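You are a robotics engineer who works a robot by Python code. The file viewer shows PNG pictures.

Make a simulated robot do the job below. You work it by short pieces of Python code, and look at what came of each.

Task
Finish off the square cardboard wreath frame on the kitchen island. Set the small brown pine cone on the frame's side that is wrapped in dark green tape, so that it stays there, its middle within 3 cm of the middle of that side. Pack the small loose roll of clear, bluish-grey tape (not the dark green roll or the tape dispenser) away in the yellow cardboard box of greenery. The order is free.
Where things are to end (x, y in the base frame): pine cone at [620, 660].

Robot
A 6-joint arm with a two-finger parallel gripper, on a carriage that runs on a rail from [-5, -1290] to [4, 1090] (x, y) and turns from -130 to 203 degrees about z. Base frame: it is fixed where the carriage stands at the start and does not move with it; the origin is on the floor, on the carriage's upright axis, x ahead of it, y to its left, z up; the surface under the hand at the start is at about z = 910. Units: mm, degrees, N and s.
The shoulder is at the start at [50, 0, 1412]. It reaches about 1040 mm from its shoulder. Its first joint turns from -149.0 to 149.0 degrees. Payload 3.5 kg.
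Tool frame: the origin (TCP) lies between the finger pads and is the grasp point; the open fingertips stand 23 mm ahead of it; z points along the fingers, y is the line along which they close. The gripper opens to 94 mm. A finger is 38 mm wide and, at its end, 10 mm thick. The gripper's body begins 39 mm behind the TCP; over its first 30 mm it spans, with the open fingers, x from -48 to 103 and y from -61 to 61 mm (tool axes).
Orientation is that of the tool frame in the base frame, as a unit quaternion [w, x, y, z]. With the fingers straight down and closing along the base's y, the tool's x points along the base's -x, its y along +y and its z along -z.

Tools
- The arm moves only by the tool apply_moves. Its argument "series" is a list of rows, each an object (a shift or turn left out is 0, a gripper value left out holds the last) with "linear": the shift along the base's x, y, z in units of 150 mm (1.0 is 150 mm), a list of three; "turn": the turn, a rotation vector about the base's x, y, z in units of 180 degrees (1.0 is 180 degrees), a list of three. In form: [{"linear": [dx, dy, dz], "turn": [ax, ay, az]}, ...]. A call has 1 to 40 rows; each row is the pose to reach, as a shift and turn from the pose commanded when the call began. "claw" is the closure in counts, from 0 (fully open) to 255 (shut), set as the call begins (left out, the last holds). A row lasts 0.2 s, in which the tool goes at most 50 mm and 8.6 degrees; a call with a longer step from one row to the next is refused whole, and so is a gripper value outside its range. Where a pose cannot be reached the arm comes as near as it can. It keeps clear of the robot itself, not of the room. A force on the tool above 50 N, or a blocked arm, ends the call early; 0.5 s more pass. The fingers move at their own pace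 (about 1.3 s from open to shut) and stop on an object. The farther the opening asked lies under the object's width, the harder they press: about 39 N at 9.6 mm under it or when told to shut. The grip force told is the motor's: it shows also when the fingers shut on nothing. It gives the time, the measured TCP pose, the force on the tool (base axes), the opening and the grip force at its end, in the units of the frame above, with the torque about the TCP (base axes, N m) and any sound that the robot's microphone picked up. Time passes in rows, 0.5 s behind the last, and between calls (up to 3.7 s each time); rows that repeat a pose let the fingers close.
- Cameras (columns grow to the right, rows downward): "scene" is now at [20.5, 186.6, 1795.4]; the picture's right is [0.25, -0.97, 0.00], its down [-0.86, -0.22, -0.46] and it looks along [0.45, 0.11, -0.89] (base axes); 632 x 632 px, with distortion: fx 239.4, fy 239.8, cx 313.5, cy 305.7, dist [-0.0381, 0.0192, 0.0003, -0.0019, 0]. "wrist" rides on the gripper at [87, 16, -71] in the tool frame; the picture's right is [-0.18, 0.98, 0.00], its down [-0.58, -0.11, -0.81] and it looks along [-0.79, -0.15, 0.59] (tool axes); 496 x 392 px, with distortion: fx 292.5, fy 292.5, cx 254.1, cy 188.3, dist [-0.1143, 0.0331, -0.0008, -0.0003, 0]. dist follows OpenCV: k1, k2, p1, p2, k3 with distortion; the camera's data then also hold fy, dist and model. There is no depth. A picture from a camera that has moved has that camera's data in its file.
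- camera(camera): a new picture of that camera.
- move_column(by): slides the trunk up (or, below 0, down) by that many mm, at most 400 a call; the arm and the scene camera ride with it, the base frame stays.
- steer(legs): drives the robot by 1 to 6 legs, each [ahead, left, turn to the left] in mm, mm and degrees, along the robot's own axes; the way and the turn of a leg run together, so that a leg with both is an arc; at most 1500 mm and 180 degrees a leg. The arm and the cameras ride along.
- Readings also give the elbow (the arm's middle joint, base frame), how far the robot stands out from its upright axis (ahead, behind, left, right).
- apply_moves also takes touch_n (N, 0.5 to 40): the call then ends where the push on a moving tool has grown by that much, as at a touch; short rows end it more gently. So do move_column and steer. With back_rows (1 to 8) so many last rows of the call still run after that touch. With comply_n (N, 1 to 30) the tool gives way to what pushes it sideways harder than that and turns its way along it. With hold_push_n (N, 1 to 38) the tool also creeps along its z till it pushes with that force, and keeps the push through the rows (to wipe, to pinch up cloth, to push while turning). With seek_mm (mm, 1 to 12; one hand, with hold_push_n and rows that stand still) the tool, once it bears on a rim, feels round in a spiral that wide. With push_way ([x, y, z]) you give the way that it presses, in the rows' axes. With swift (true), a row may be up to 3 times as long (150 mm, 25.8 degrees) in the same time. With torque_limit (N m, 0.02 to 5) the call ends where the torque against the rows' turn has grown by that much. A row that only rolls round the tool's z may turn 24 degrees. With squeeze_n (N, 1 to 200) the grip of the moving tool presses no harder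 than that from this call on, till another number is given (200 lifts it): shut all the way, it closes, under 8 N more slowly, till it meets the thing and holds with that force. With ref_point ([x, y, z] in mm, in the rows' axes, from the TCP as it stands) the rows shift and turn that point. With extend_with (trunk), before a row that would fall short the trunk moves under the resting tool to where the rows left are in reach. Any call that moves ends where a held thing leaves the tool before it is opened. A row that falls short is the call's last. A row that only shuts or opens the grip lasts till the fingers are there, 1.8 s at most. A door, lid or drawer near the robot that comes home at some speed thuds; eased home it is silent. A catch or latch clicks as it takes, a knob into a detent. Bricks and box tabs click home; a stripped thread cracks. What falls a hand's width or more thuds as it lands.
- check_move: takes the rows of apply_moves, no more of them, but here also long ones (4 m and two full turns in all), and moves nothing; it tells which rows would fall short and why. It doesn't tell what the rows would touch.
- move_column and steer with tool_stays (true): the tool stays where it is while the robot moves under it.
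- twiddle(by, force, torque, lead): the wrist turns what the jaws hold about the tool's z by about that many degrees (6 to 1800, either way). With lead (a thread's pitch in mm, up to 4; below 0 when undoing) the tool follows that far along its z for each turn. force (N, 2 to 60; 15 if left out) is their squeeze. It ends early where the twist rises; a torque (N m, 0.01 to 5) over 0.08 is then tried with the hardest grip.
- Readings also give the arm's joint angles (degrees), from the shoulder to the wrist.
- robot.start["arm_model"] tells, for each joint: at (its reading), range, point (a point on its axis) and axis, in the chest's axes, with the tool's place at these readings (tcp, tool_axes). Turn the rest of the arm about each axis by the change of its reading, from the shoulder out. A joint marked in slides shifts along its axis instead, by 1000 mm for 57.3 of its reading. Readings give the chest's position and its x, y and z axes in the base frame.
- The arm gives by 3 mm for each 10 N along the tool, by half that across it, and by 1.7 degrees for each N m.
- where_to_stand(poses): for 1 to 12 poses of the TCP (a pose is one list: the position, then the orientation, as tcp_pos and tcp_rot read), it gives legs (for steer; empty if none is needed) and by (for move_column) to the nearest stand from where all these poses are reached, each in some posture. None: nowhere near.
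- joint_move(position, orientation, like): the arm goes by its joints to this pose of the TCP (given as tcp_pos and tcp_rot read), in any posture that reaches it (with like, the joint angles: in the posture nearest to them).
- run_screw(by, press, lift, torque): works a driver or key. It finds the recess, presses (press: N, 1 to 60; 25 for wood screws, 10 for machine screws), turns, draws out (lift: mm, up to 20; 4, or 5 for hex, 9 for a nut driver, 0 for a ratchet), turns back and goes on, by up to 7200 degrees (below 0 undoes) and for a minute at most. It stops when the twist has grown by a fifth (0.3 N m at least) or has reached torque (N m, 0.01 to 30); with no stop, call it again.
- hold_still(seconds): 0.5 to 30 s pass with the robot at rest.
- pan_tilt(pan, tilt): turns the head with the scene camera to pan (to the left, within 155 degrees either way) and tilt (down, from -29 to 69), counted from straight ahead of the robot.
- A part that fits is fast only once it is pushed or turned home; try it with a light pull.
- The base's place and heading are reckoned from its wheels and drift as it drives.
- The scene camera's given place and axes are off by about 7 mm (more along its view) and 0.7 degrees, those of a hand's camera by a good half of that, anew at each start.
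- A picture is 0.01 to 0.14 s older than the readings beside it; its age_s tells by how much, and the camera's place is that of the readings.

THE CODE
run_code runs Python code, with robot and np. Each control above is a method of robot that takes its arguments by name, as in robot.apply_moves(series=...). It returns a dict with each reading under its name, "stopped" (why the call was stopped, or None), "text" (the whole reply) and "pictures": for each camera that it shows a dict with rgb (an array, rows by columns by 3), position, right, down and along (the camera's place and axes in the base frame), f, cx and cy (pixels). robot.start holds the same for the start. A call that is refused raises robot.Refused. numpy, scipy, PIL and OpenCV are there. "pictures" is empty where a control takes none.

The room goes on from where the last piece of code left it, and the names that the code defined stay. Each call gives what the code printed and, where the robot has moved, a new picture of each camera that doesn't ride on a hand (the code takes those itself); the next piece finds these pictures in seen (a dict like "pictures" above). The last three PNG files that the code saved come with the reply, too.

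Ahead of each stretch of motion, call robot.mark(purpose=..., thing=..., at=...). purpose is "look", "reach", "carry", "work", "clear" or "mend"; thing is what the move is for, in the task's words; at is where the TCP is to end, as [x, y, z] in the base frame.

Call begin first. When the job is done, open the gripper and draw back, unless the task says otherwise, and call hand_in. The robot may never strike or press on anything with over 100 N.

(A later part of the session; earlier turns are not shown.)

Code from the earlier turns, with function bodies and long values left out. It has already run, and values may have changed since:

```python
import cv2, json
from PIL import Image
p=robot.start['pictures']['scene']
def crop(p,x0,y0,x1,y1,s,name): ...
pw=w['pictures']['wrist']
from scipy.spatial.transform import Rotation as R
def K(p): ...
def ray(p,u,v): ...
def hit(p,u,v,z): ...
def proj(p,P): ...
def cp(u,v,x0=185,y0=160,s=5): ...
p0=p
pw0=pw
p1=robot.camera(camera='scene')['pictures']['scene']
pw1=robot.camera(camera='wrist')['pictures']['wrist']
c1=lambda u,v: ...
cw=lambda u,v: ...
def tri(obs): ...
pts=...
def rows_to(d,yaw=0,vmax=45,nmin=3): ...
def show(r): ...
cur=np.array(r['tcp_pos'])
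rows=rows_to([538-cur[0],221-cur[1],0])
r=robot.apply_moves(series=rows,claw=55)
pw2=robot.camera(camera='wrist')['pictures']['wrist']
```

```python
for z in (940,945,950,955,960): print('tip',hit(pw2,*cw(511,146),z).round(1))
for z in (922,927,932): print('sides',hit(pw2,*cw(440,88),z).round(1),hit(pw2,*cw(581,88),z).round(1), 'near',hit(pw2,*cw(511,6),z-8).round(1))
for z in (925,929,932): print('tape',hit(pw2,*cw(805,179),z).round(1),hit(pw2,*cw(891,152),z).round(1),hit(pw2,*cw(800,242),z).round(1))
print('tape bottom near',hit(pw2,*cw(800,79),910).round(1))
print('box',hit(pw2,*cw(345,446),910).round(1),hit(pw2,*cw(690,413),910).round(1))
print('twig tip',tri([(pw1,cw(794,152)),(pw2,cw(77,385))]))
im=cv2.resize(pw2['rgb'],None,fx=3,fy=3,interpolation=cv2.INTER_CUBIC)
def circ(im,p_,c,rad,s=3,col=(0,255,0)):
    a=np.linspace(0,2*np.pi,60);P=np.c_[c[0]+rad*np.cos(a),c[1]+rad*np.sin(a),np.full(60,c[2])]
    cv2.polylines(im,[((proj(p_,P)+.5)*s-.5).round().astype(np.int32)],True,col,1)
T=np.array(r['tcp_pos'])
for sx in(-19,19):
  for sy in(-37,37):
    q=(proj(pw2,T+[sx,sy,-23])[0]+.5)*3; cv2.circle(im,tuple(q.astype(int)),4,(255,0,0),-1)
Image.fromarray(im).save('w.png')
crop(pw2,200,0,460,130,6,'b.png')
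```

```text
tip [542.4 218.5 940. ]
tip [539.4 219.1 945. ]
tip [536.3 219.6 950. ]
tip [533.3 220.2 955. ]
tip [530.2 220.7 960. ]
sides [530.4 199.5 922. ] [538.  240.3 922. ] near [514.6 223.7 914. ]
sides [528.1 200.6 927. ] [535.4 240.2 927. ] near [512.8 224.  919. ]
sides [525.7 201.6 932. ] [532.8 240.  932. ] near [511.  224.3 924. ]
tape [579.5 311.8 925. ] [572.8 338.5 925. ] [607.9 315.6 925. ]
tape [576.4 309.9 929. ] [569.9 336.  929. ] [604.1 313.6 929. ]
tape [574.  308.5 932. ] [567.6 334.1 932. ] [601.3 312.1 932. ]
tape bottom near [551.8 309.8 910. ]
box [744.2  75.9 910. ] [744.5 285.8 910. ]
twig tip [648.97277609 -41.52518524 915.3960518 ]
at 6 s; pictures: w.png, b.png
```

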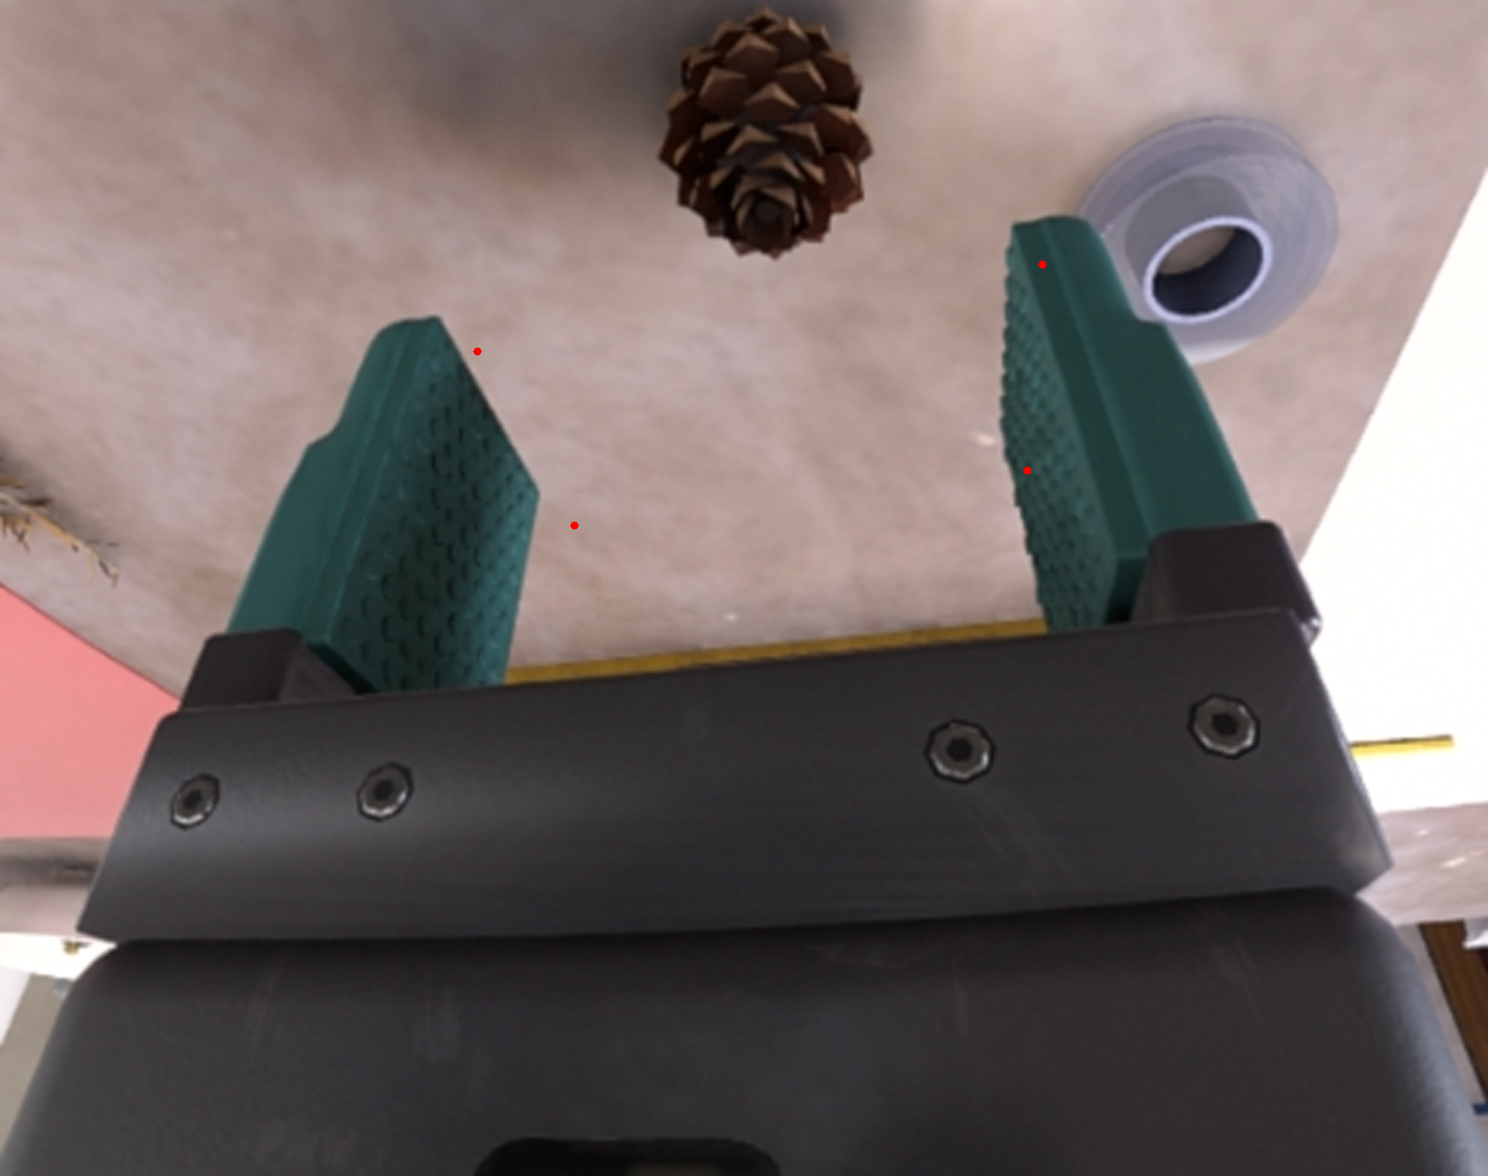

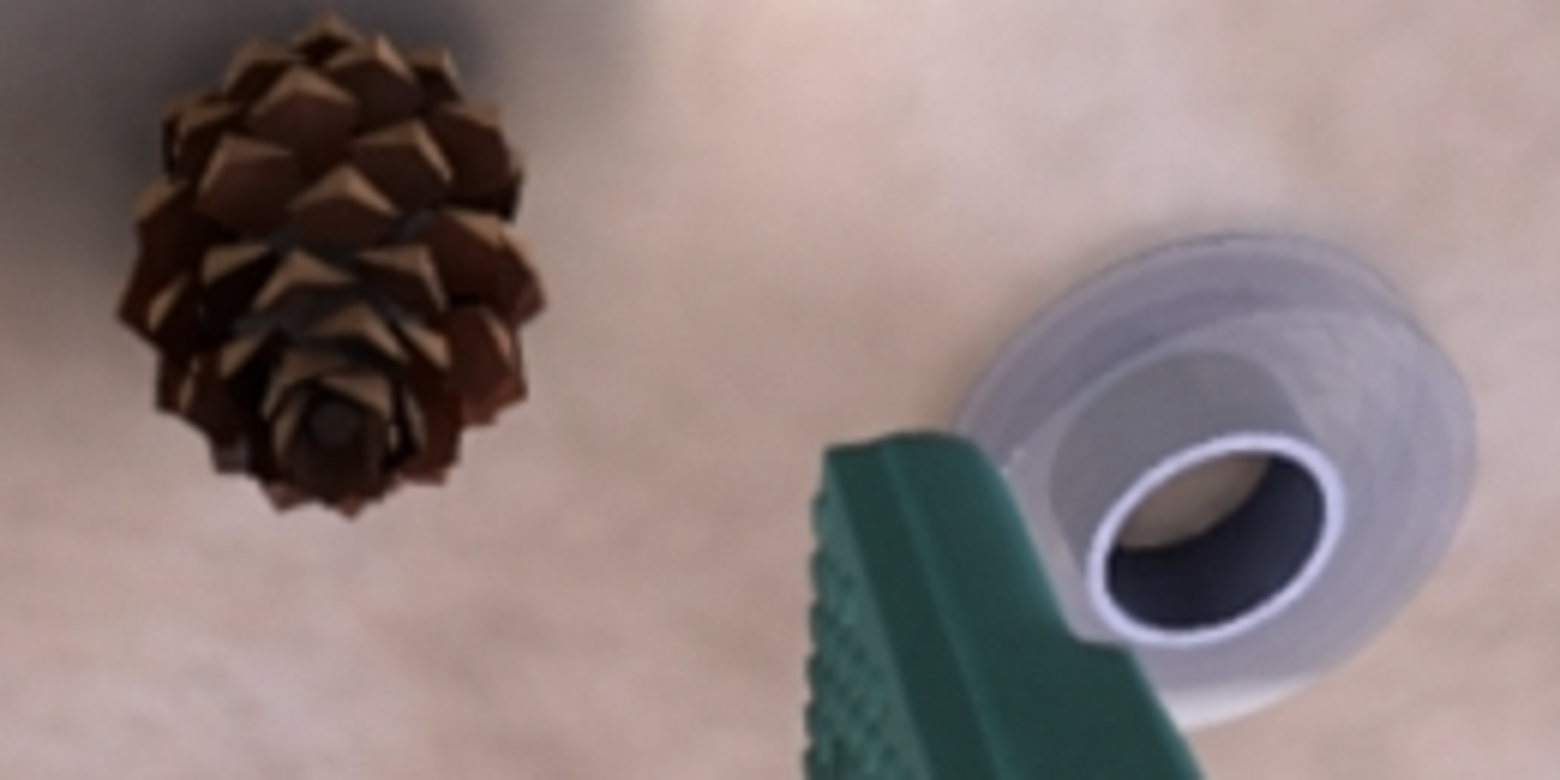

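```python
from scipy.optimize import least_squares
def corr(p_,x):
    M=np.array([p_['right'],p_['down'],p_['along']]).T
    M2=M@R.from_rotvec(np.radians(x[3:6])).as_matrix()
    q=dict(p_); q['position']=np.array(p_['position'])+M@x[:3]; q['right'],q['down'],q['along']=M2.T
    return q
c3=lambda u,v:cp(u,v,0,0,3)
T2=np.array([538.0,220.0,1020.7]);T1=np.array([612.2,-131.2,1019.9])
p2=seen['scene']
def isw(p_): return p_['rgb'].shape[1]==496
feat={k:pts[k] for k in('redNL','redFL','speck','boxFRb','boxFRt','speck2','speck3','paper')}
feat['tapeTop']=[(p0,cp(263,290,305,262,20)),(p1,cp(288,255,305,228,20)),(pw2,cp(1215,540,200,0,6))]
feat['twig']=[(pw1,cw(794,152)),(pw2,cw(77,385)),(p1,c1(1322,712))]
feat['coneTip']=[(pw2,cp(332,424,200,0,6)),(p1,cp(768,462,305,228,20))]
flat={'redNL':1,'redFL':1,'speck':0.5,'boxFRb':0,'speck2':.5,'speck3':.5,'paper':.5}
names=list(feat)
def res(x):
    xs,xw,zt,tip,hw,gap=x[:6],x[6:12],x[12],x[13],x[14],x[15]
    C=lambda p_:corr(p_,xw if isw(p_) else xs)
    out=list(xs/np.array([6,6,9,.6,.6,.6]))+list(xw/np.array([3.5,3.5,5,.4,.4,.4]))+[(zt-910)/3,(tip-23)/.7,(hw-19)/.7,(gap-.5)/.7]
    for p_,T,o,L in((pw2,T2,37,[(-1,-1,c3(439,317),1),(1,-1,c3(540,492),1),(-1,1,c3(1013,223),1),(1,1,c3(1003,425),4)]),(pw1,T1,46.95,[(-1,-1,cw(247,220),1),(1,-1,cw(323,335),1),(-1,1,cw(729,142),1)])):
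        for sx,sy,uv,s in L: out+=list((proj(C(p_),T+[sx*hw,sy*(o+gap),-tip])[0]-uv)/s)
    out+=list((proj(C(p1),T1+[-hw,52,-tip])[0]-cp(176,714,430,190,12))/.7)
    for i,n in enumerate(names):
        P=x[16+3*i:19+3*i]
        for p_,uv in feat[n]: out+=list((proj(C(p_),P)[0]-uv)/(1 if isw(p_) else (.6 if n not in('twig','coneTip') else 1.2)))
        if n in flat: out.append((P[2]-zt-flat[n])/1)
    return np.array(out)
x0=np.r_[np.zeros(12),910,23,19,.5,np.concatenate([tri(feat[n]) for n in names])]
s=least_squares(res,x0,loss='soft_l1'); X=s.x
np.set_printoptions(suppress=True,precision=2)
print(X[:6],X[6:12],X[12:16],s.cost)
for i,n in enumerate(names): print(n,X[16+3*i:19+3*i])
C=lambda p_:corr(p_,X[6:12] if isw(p_) else X[:6])
print('green',hit(C(p1),*c1(390,545),X[12]+5),hit(C(p0),*cp(312,481),X[12]+5))
for z in (925,930,935): print('sides',hit(C(pw2),*cw(440,100),z).round(1),hit(C(pw2),*cw(581,100),z).round(1))
```

```text
[-3.27  2.48  2.42 -0.75 -0.18 -0.49] [ 4.21  4.05  2.47 -0.08  0.32  0.07] [910.71  23.07  18.47   0.44] 15.260370949029529
redNL [ 629.89 -102.13  911.67]
redFL [ 931.54 -106.03  911.64]
speck [ 903.47 -101.75  911.13]
boxFRb [756.84  27.11 911.03]
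boxFRt [758.83  29.6  970.62]
speck2 [720.26 372.55 911.22]
speck3 [1180.68  651.55  911.18]
paper [505.24 383.31 911.2 ]
tapeTop [589.43 318.98 921.81]
twig [655.19 -36.39 916.5 ]
coneTip [532.68 225.23 964.52]
green [618.93 663.71 915.71] [617.2  661.92 915.71]
sides [539.1 203.1 925. ] [546.7 244.3 925. ]
sides [536.6 204.1 930. ] [543.9 244.1 930. ]
sides [534.1 205.2 935. ] [541.2 243.9 935. ]
at 6 s; pictures: none, as the robot has not moved
```

```python
robot.mark(purpose="reach",thing="small brown pine cone",at=[539,224,941])
r=robot.move_column(by=-80)
show(r)
pw3=robot.camera(camera='wrist')['pictures']['wrist']
im=cv2.resize(pw3['rgb'],None,fx=3,fy=3,interpolation=cv2.INTER_CUBIC)
circ(im,C(pw3),[539,224,930],20)
Image.fromarray(im).save('w.png')
```

```text
{'stopped': None, 'clock': 7.1, 'tcp_pos': [537.6, 220.5, 938.5], 'tcp_rot': [-0.001, 0.0, 1.0, -0.001], 'contact_force': [0.3, 0.9, -0.3], 'gripper_width': 74.0, 'grip_force': 0.1, 'joint angles': [-24.3, 0.0, 3.9, 3.9, 0.0, -90.0, 24.3]}
at 7 s; pictures: scene, w.png
```

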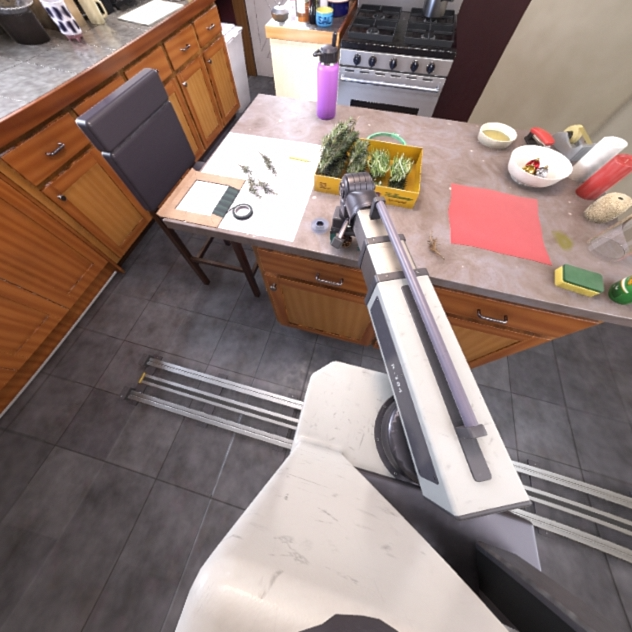

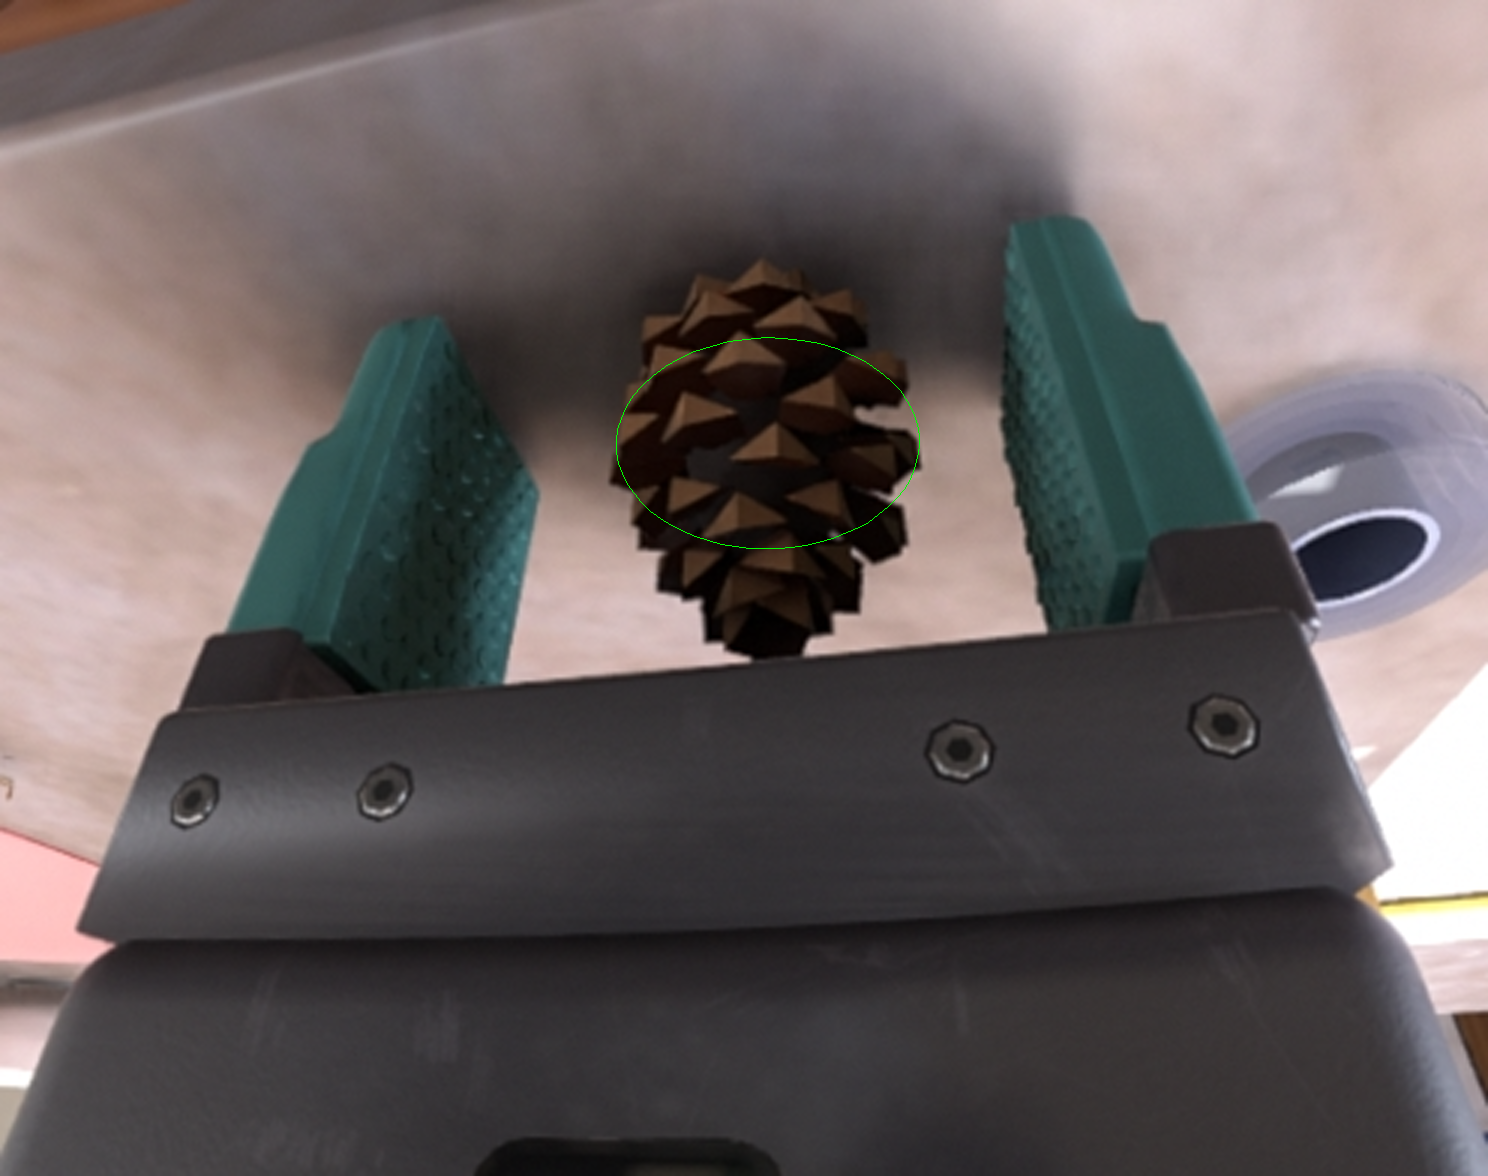

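```python
p3=seen['scene']
robot.mark(purpose="reach",thing="small brown pine cone",at=[538,224,939])
r=robot.apply_moves(series=[{"linear":[0.5/150,3.3/150,0]}]*6,claw=255,squeeze_n=7)
show(r)
pw4=robot.camera(camera='wrist')['pictures']['wrist']
crop(pw4,0,0,496,392,3,'w.png')
crop(p3,150,150,280,245,10,'a.png')
```

```text
{'stopped': None, 'clock': 8.8, 'tcp_pos': [537.4, 223.1, 940.1], 'tcp_rot': [-0.001, 0.0, 1.0, -0.002], 'contact_force': [-0.3, -0.1, 0.4], 'gripper_width': 52.0, 'grip_force': 0.1, 'joint angles': [-24.6, 0.0, 3.9, 3.9, 0.0, -90.0, 24.6]}
at 9 s; pictures: scene, w.png, a.png
```

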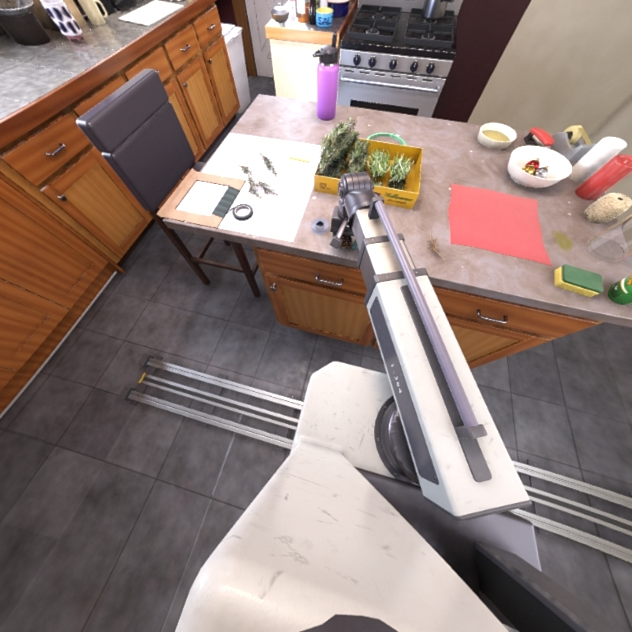

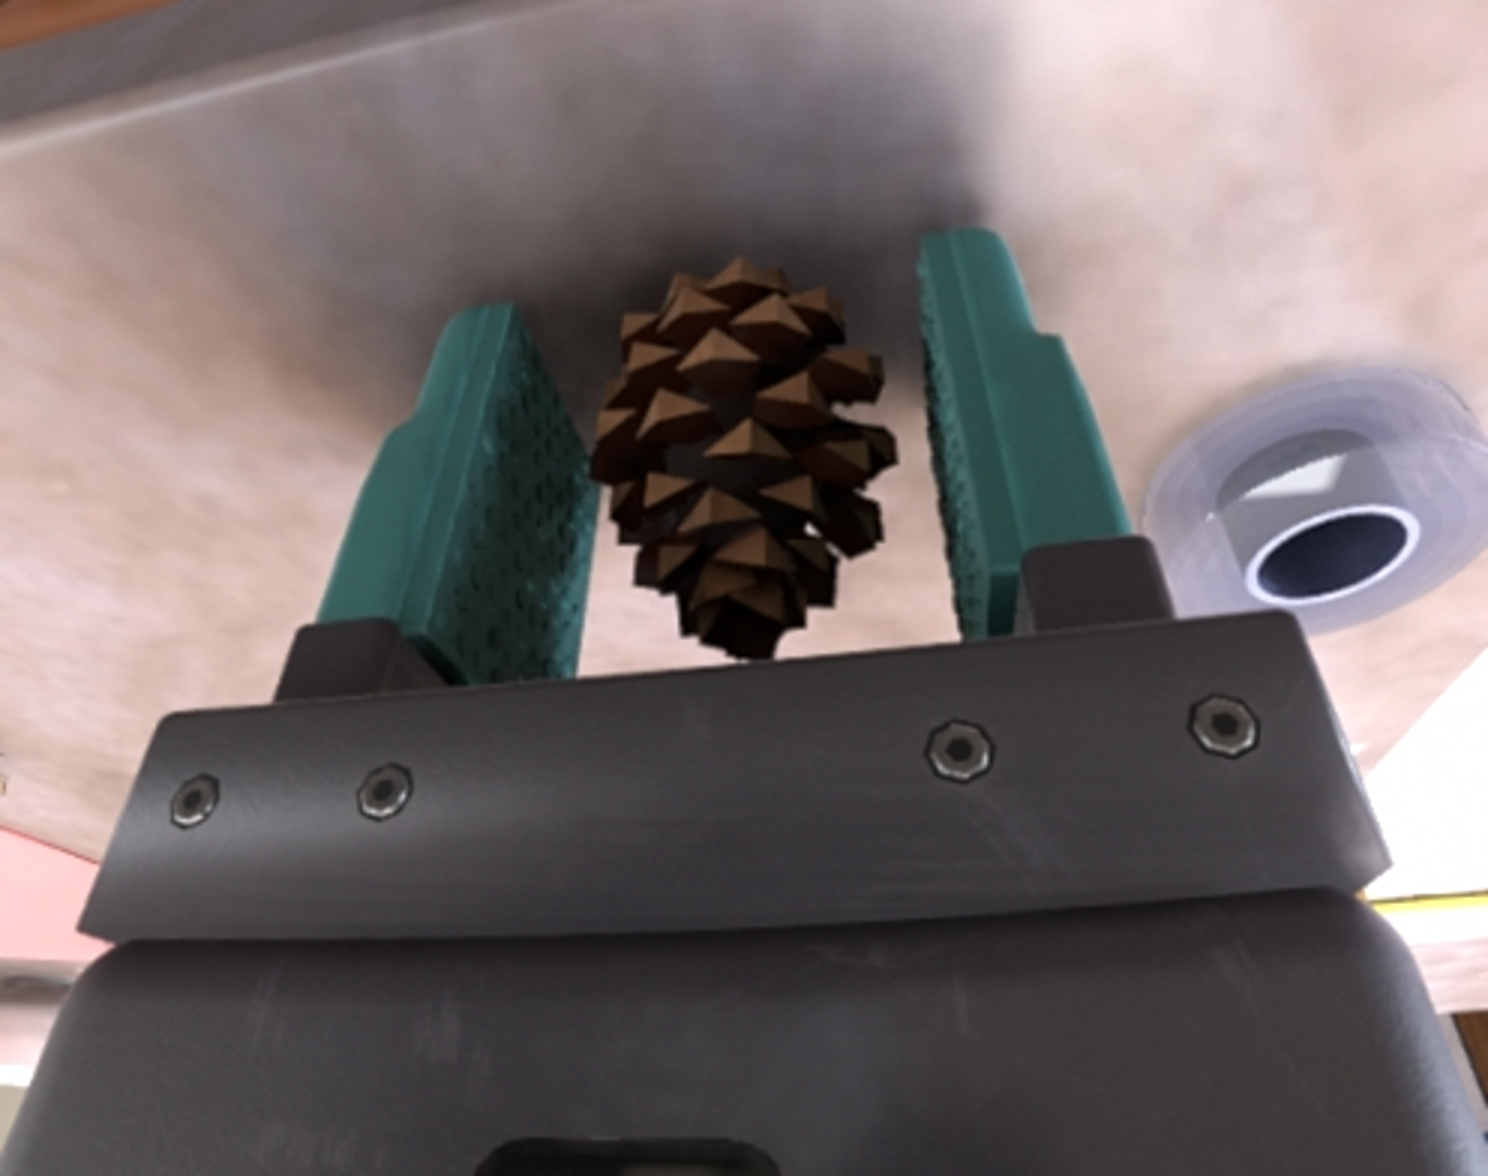

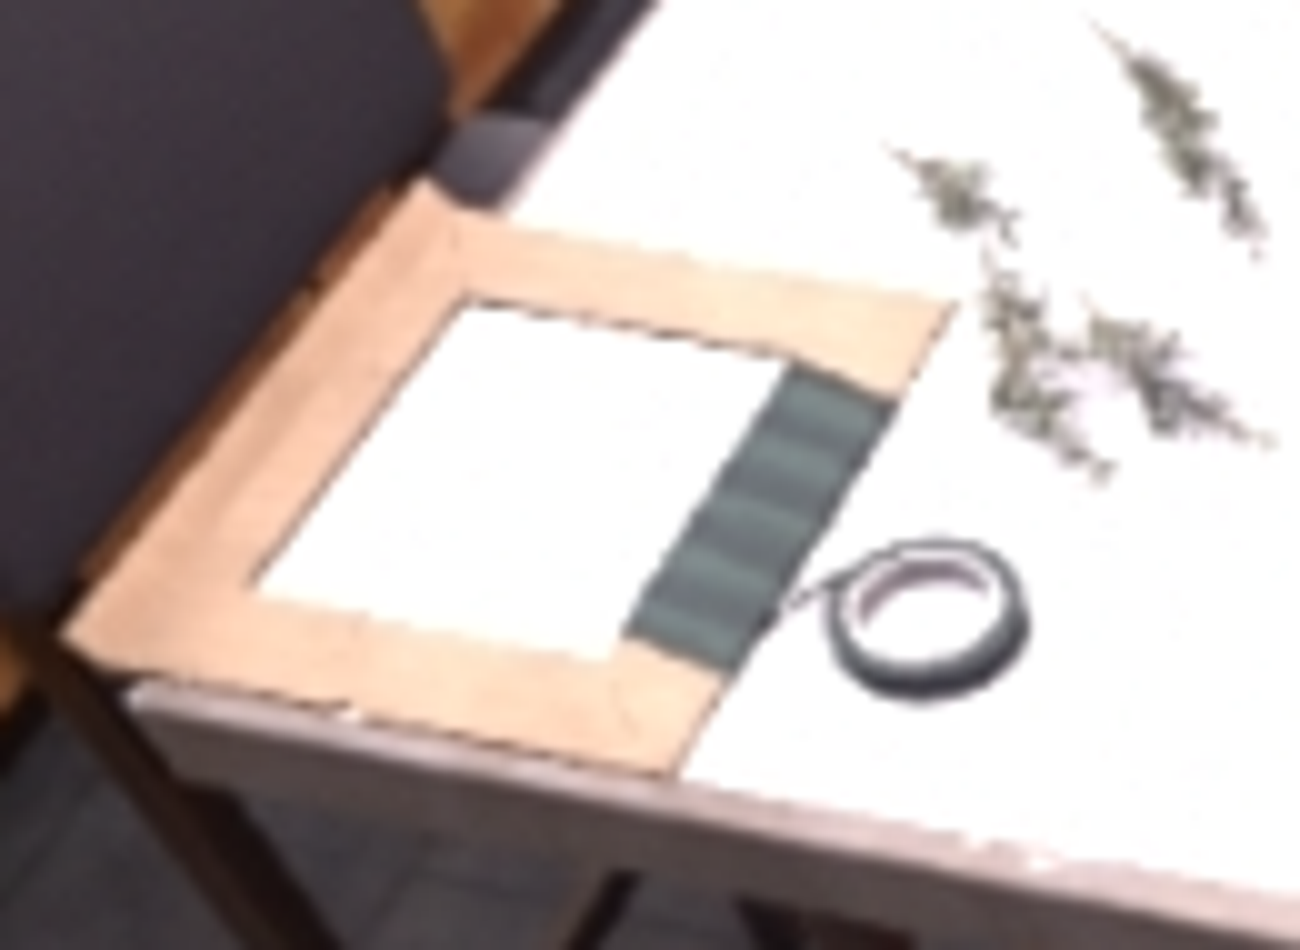

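```python
r=robot.hold_still(seconds=1.0)
show(r)
pw4=robot.camera(camera='wrist')['pictures']['wrist']
crop(pw4,0,0,496,392,2,'b.png')
c4=lambda u,v:cp(u,v,150,150,10)
for uv in((790,360),(900,402),(733,678),(622,635),(960,303),(677,778)): print(hit(C(p3),*c4(*uv),915))
zgrasp=r['tcp_pos'][2]; chest_grasp=r['chest position'][2]
cur=np.array(r['tcp_pos'])
rows=rows_to([619-cur[0],661-cur[1],0])
ck=robot.check_move(series=rows)['text'];print(ck)
if r['grip_force']>4 and 30<r['gripper_width']<46 and ck.startswith('every'):
    robot.mark(purpose="carry",thing="small brown pine cone",at=[619,661,944])
    r=robot.move_column(by=50); show(r)
    if r['stopped'] is None and r['gripper_width']>30:
        r=robot.apply_moves(series=rows); show(r)
        pw5=robot.camera(camera='wrist')['pictures']['wrist']
        crop(pw5,0,0,496,392,3,'w.png')
```

```text
{'stopped': None, 'clock': 10.8, 'tcp_pos': [540.1, 223.2, 939.2], 'tcp_rot': [-0.001, 0.0, 1.0, -0.002], 'contact_force': [0.8, 0.9, 0.2], 'gripper_width': 37.2, 'grip_force': 8.9, 'joint angles': [-24.6, 0.0, 3.9, 3.9, -0.1, -90.0, 24.5]}
[696.25 687.85 915.  ]
[684.74 639.63 915.  ]
[542.19 639.47 915.  ]
[551.48 684.68 915.  ]
[741.75 639.75 915.  ]
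[496.05 638.07 915.  ]
every row is in reach
{'stopped': None, 'clock': 11.8, 'tcp_pos': [538.7, 222.4, 989.6], 'tcp_rot': [-0.001, 0.0, 1.0, -0.002], 'contact_force': [1.1, 0.0, 0.0], 'gripper_width': 37.2, 'grip_force': 9.0, 'joint angles': [-24.6, 0.0, 3.9, 3.9, -0.1, -90.0, 24.5]}
{'stopped': 'stopped in row 14: the held thing left the tool; the commanded pose is now the measured one', 'clock': 15.4, 'tcp_pos': [613.9, 644.1, 989.0], 'tcp_rot': [-0.001, 0.001, 1.0, -0.001], 'contact_force': [-0.7, 0.7, 0.3], 'gripper_width': 20.3, 'grip_force': 0.1, 'joint angles': [-48.8, 0.0, 13.1, 13.1, 0.0, -90.0, 48.9]}
at 15 s; pictures: scene, b.png, w.png
```

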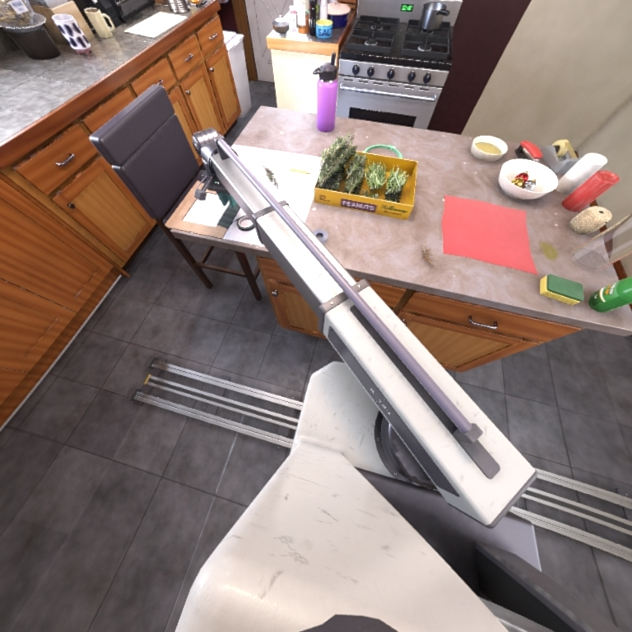

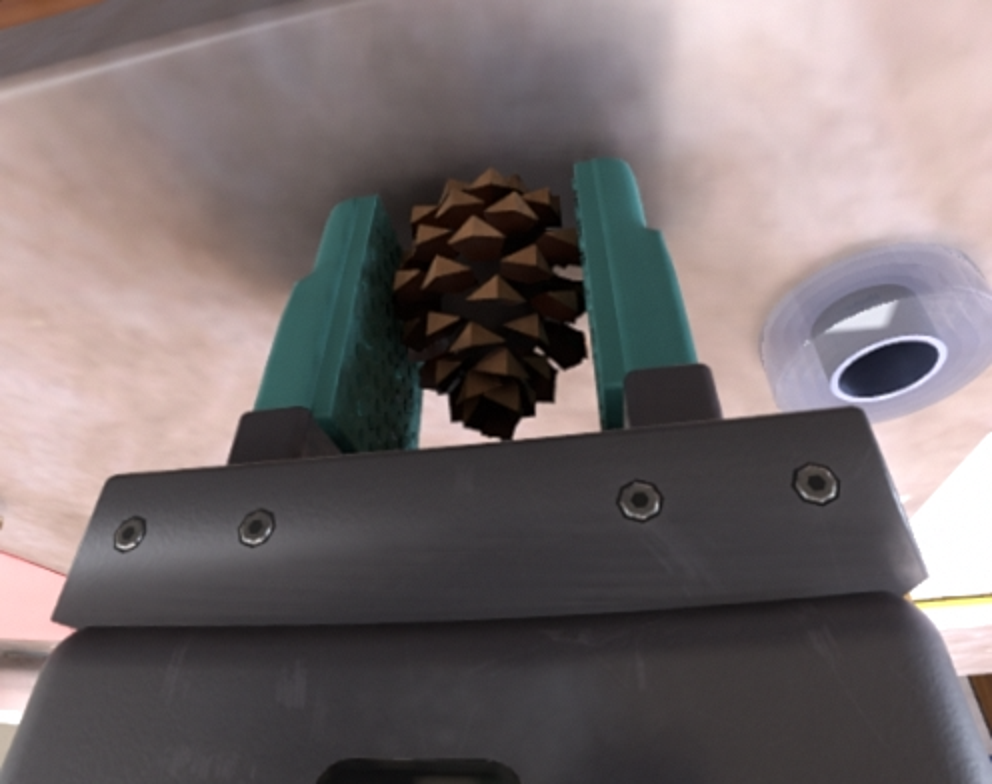

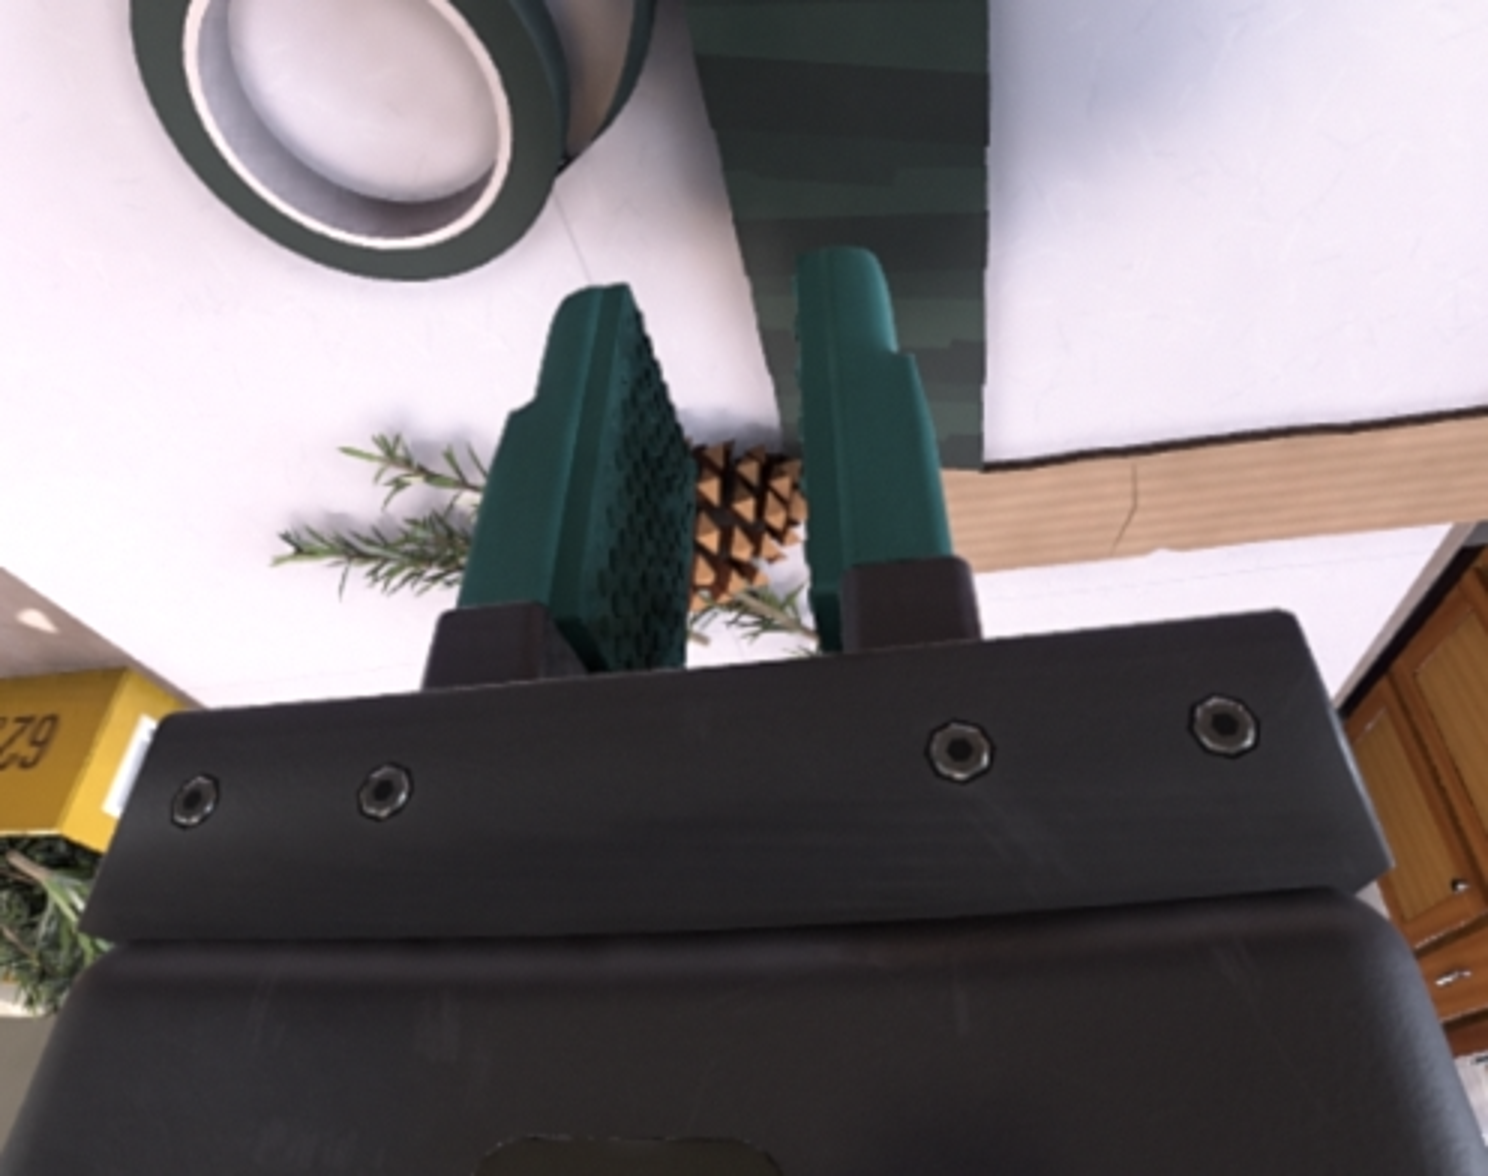

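```python
print(r['text'])
w=robot.camera(camera='wrist'); print(w['text'])
pw6=w['pictures']['wrist']
crop(pw6,0,0,496,392,3,'w.png')
p6=robot.camera(camera='scene')['pictures']['scene']
crop(p6,160,120,340,260,7,'a.png')
print(hit(C(pw5),*c3(725,520),930))
```

```text
clock: 15.4
tcp_pos: [613.9, 644.1, 989.0]
tcp_rot: [-0.001, 0.001, 1.0, -0.001]
contact_force: [-0.7, 0.7, 0.3]
ft_torque: [0.02, 0.02, -0.01]
gripper_width: 20.3
grip_force: 0.1
joint angles: [-48.8, 0.0, 13.1, 13.1, 0.0, -90.0, 48.9]
elbow: [550.9, 568.7, 1160.5]
joints allow a turn about the tool's z of: [120.0, -220.0]
trunk travel left (down, up): [-686.0, 284.0]
robot x, y, heading: [-1.1, -0.1, -0.0]
stands out: [667.0, 218.0, 1300.0, 1500.0]
chest position: [0.3, 0.8, 1160.6]
chest axes: [[1.0, 0.0, -0.0001], [0.0, 1.0, -0.0001], [0.0001, 0.0001, 1.0]]
head pan, tilt: [14.2, 62.5]
stopped in row 14: the held thing left the tool; the commanded pose is now the measured one
taken
[688.21 624.2  930.  ]
at 16 s; pictures: w.png, a.png
```

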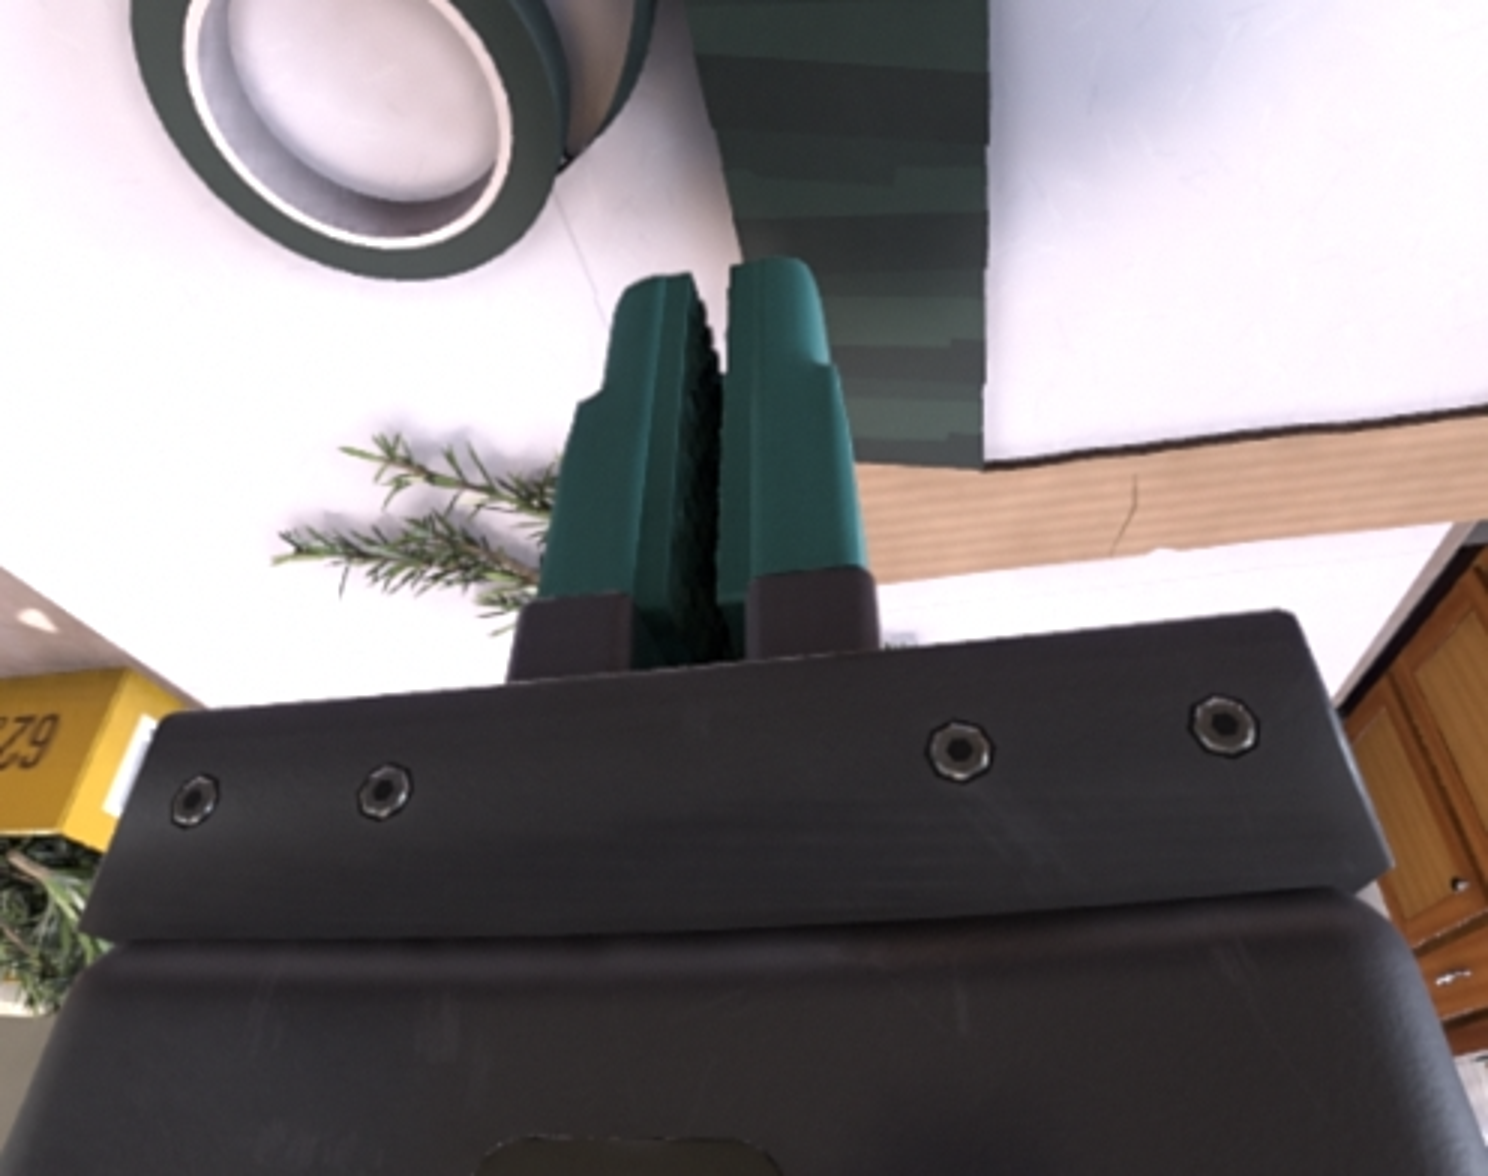

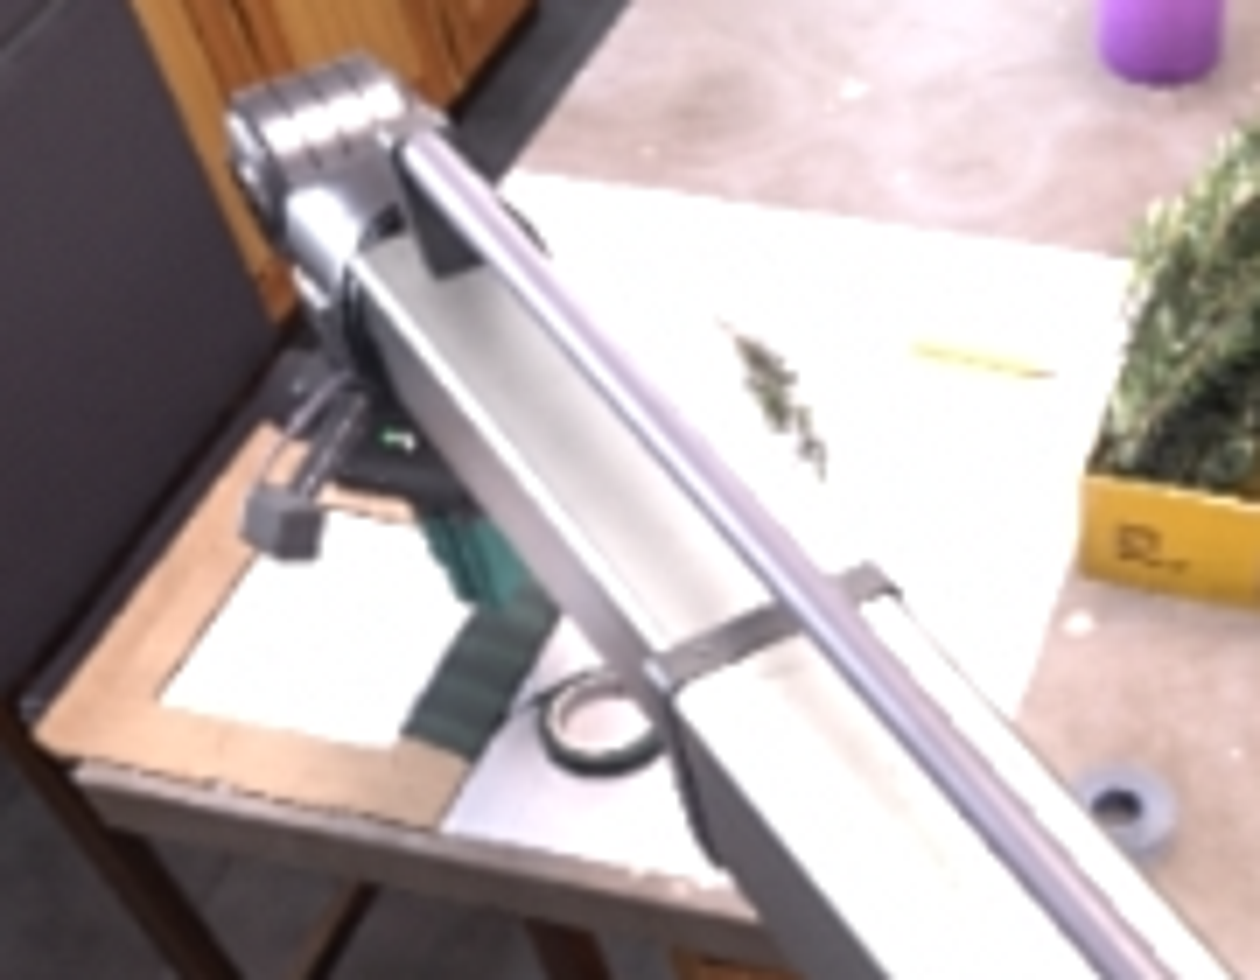

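```python
robot.mark(purpose="mend",thing="small brown pine cone",at=[655,622,989])
cur=np.array(r['tcp_pos'])
rows=rows_to([655-cur[0],622-cur[1],0],nmin=6)
r=robot.apply_moves(series=rows,claw=30,squeeze_n=200); show(r)
pw7=robot.camera(camera='wrist')['pictures']['wrist']
crop(pw7,0,0,496,392,3,'w.png')
```

```text
{'stopped': None, 'clock': 18.0, 'tcp_pos': [655.6, 621.5, 989.8], 'tcp_rot': [-0.001, 0.001, 1.0, -0.001], 'contact_force': [-0.5, -0.7, 0.2], 'gripper_width': 82.9, 'grip_force': 0.1, 'joint angles': [-45.7, 0.0, 13.4, 13.4, 0.0, -90.0, 45.8]}
at 18 s; pictures: scene, w.png
```

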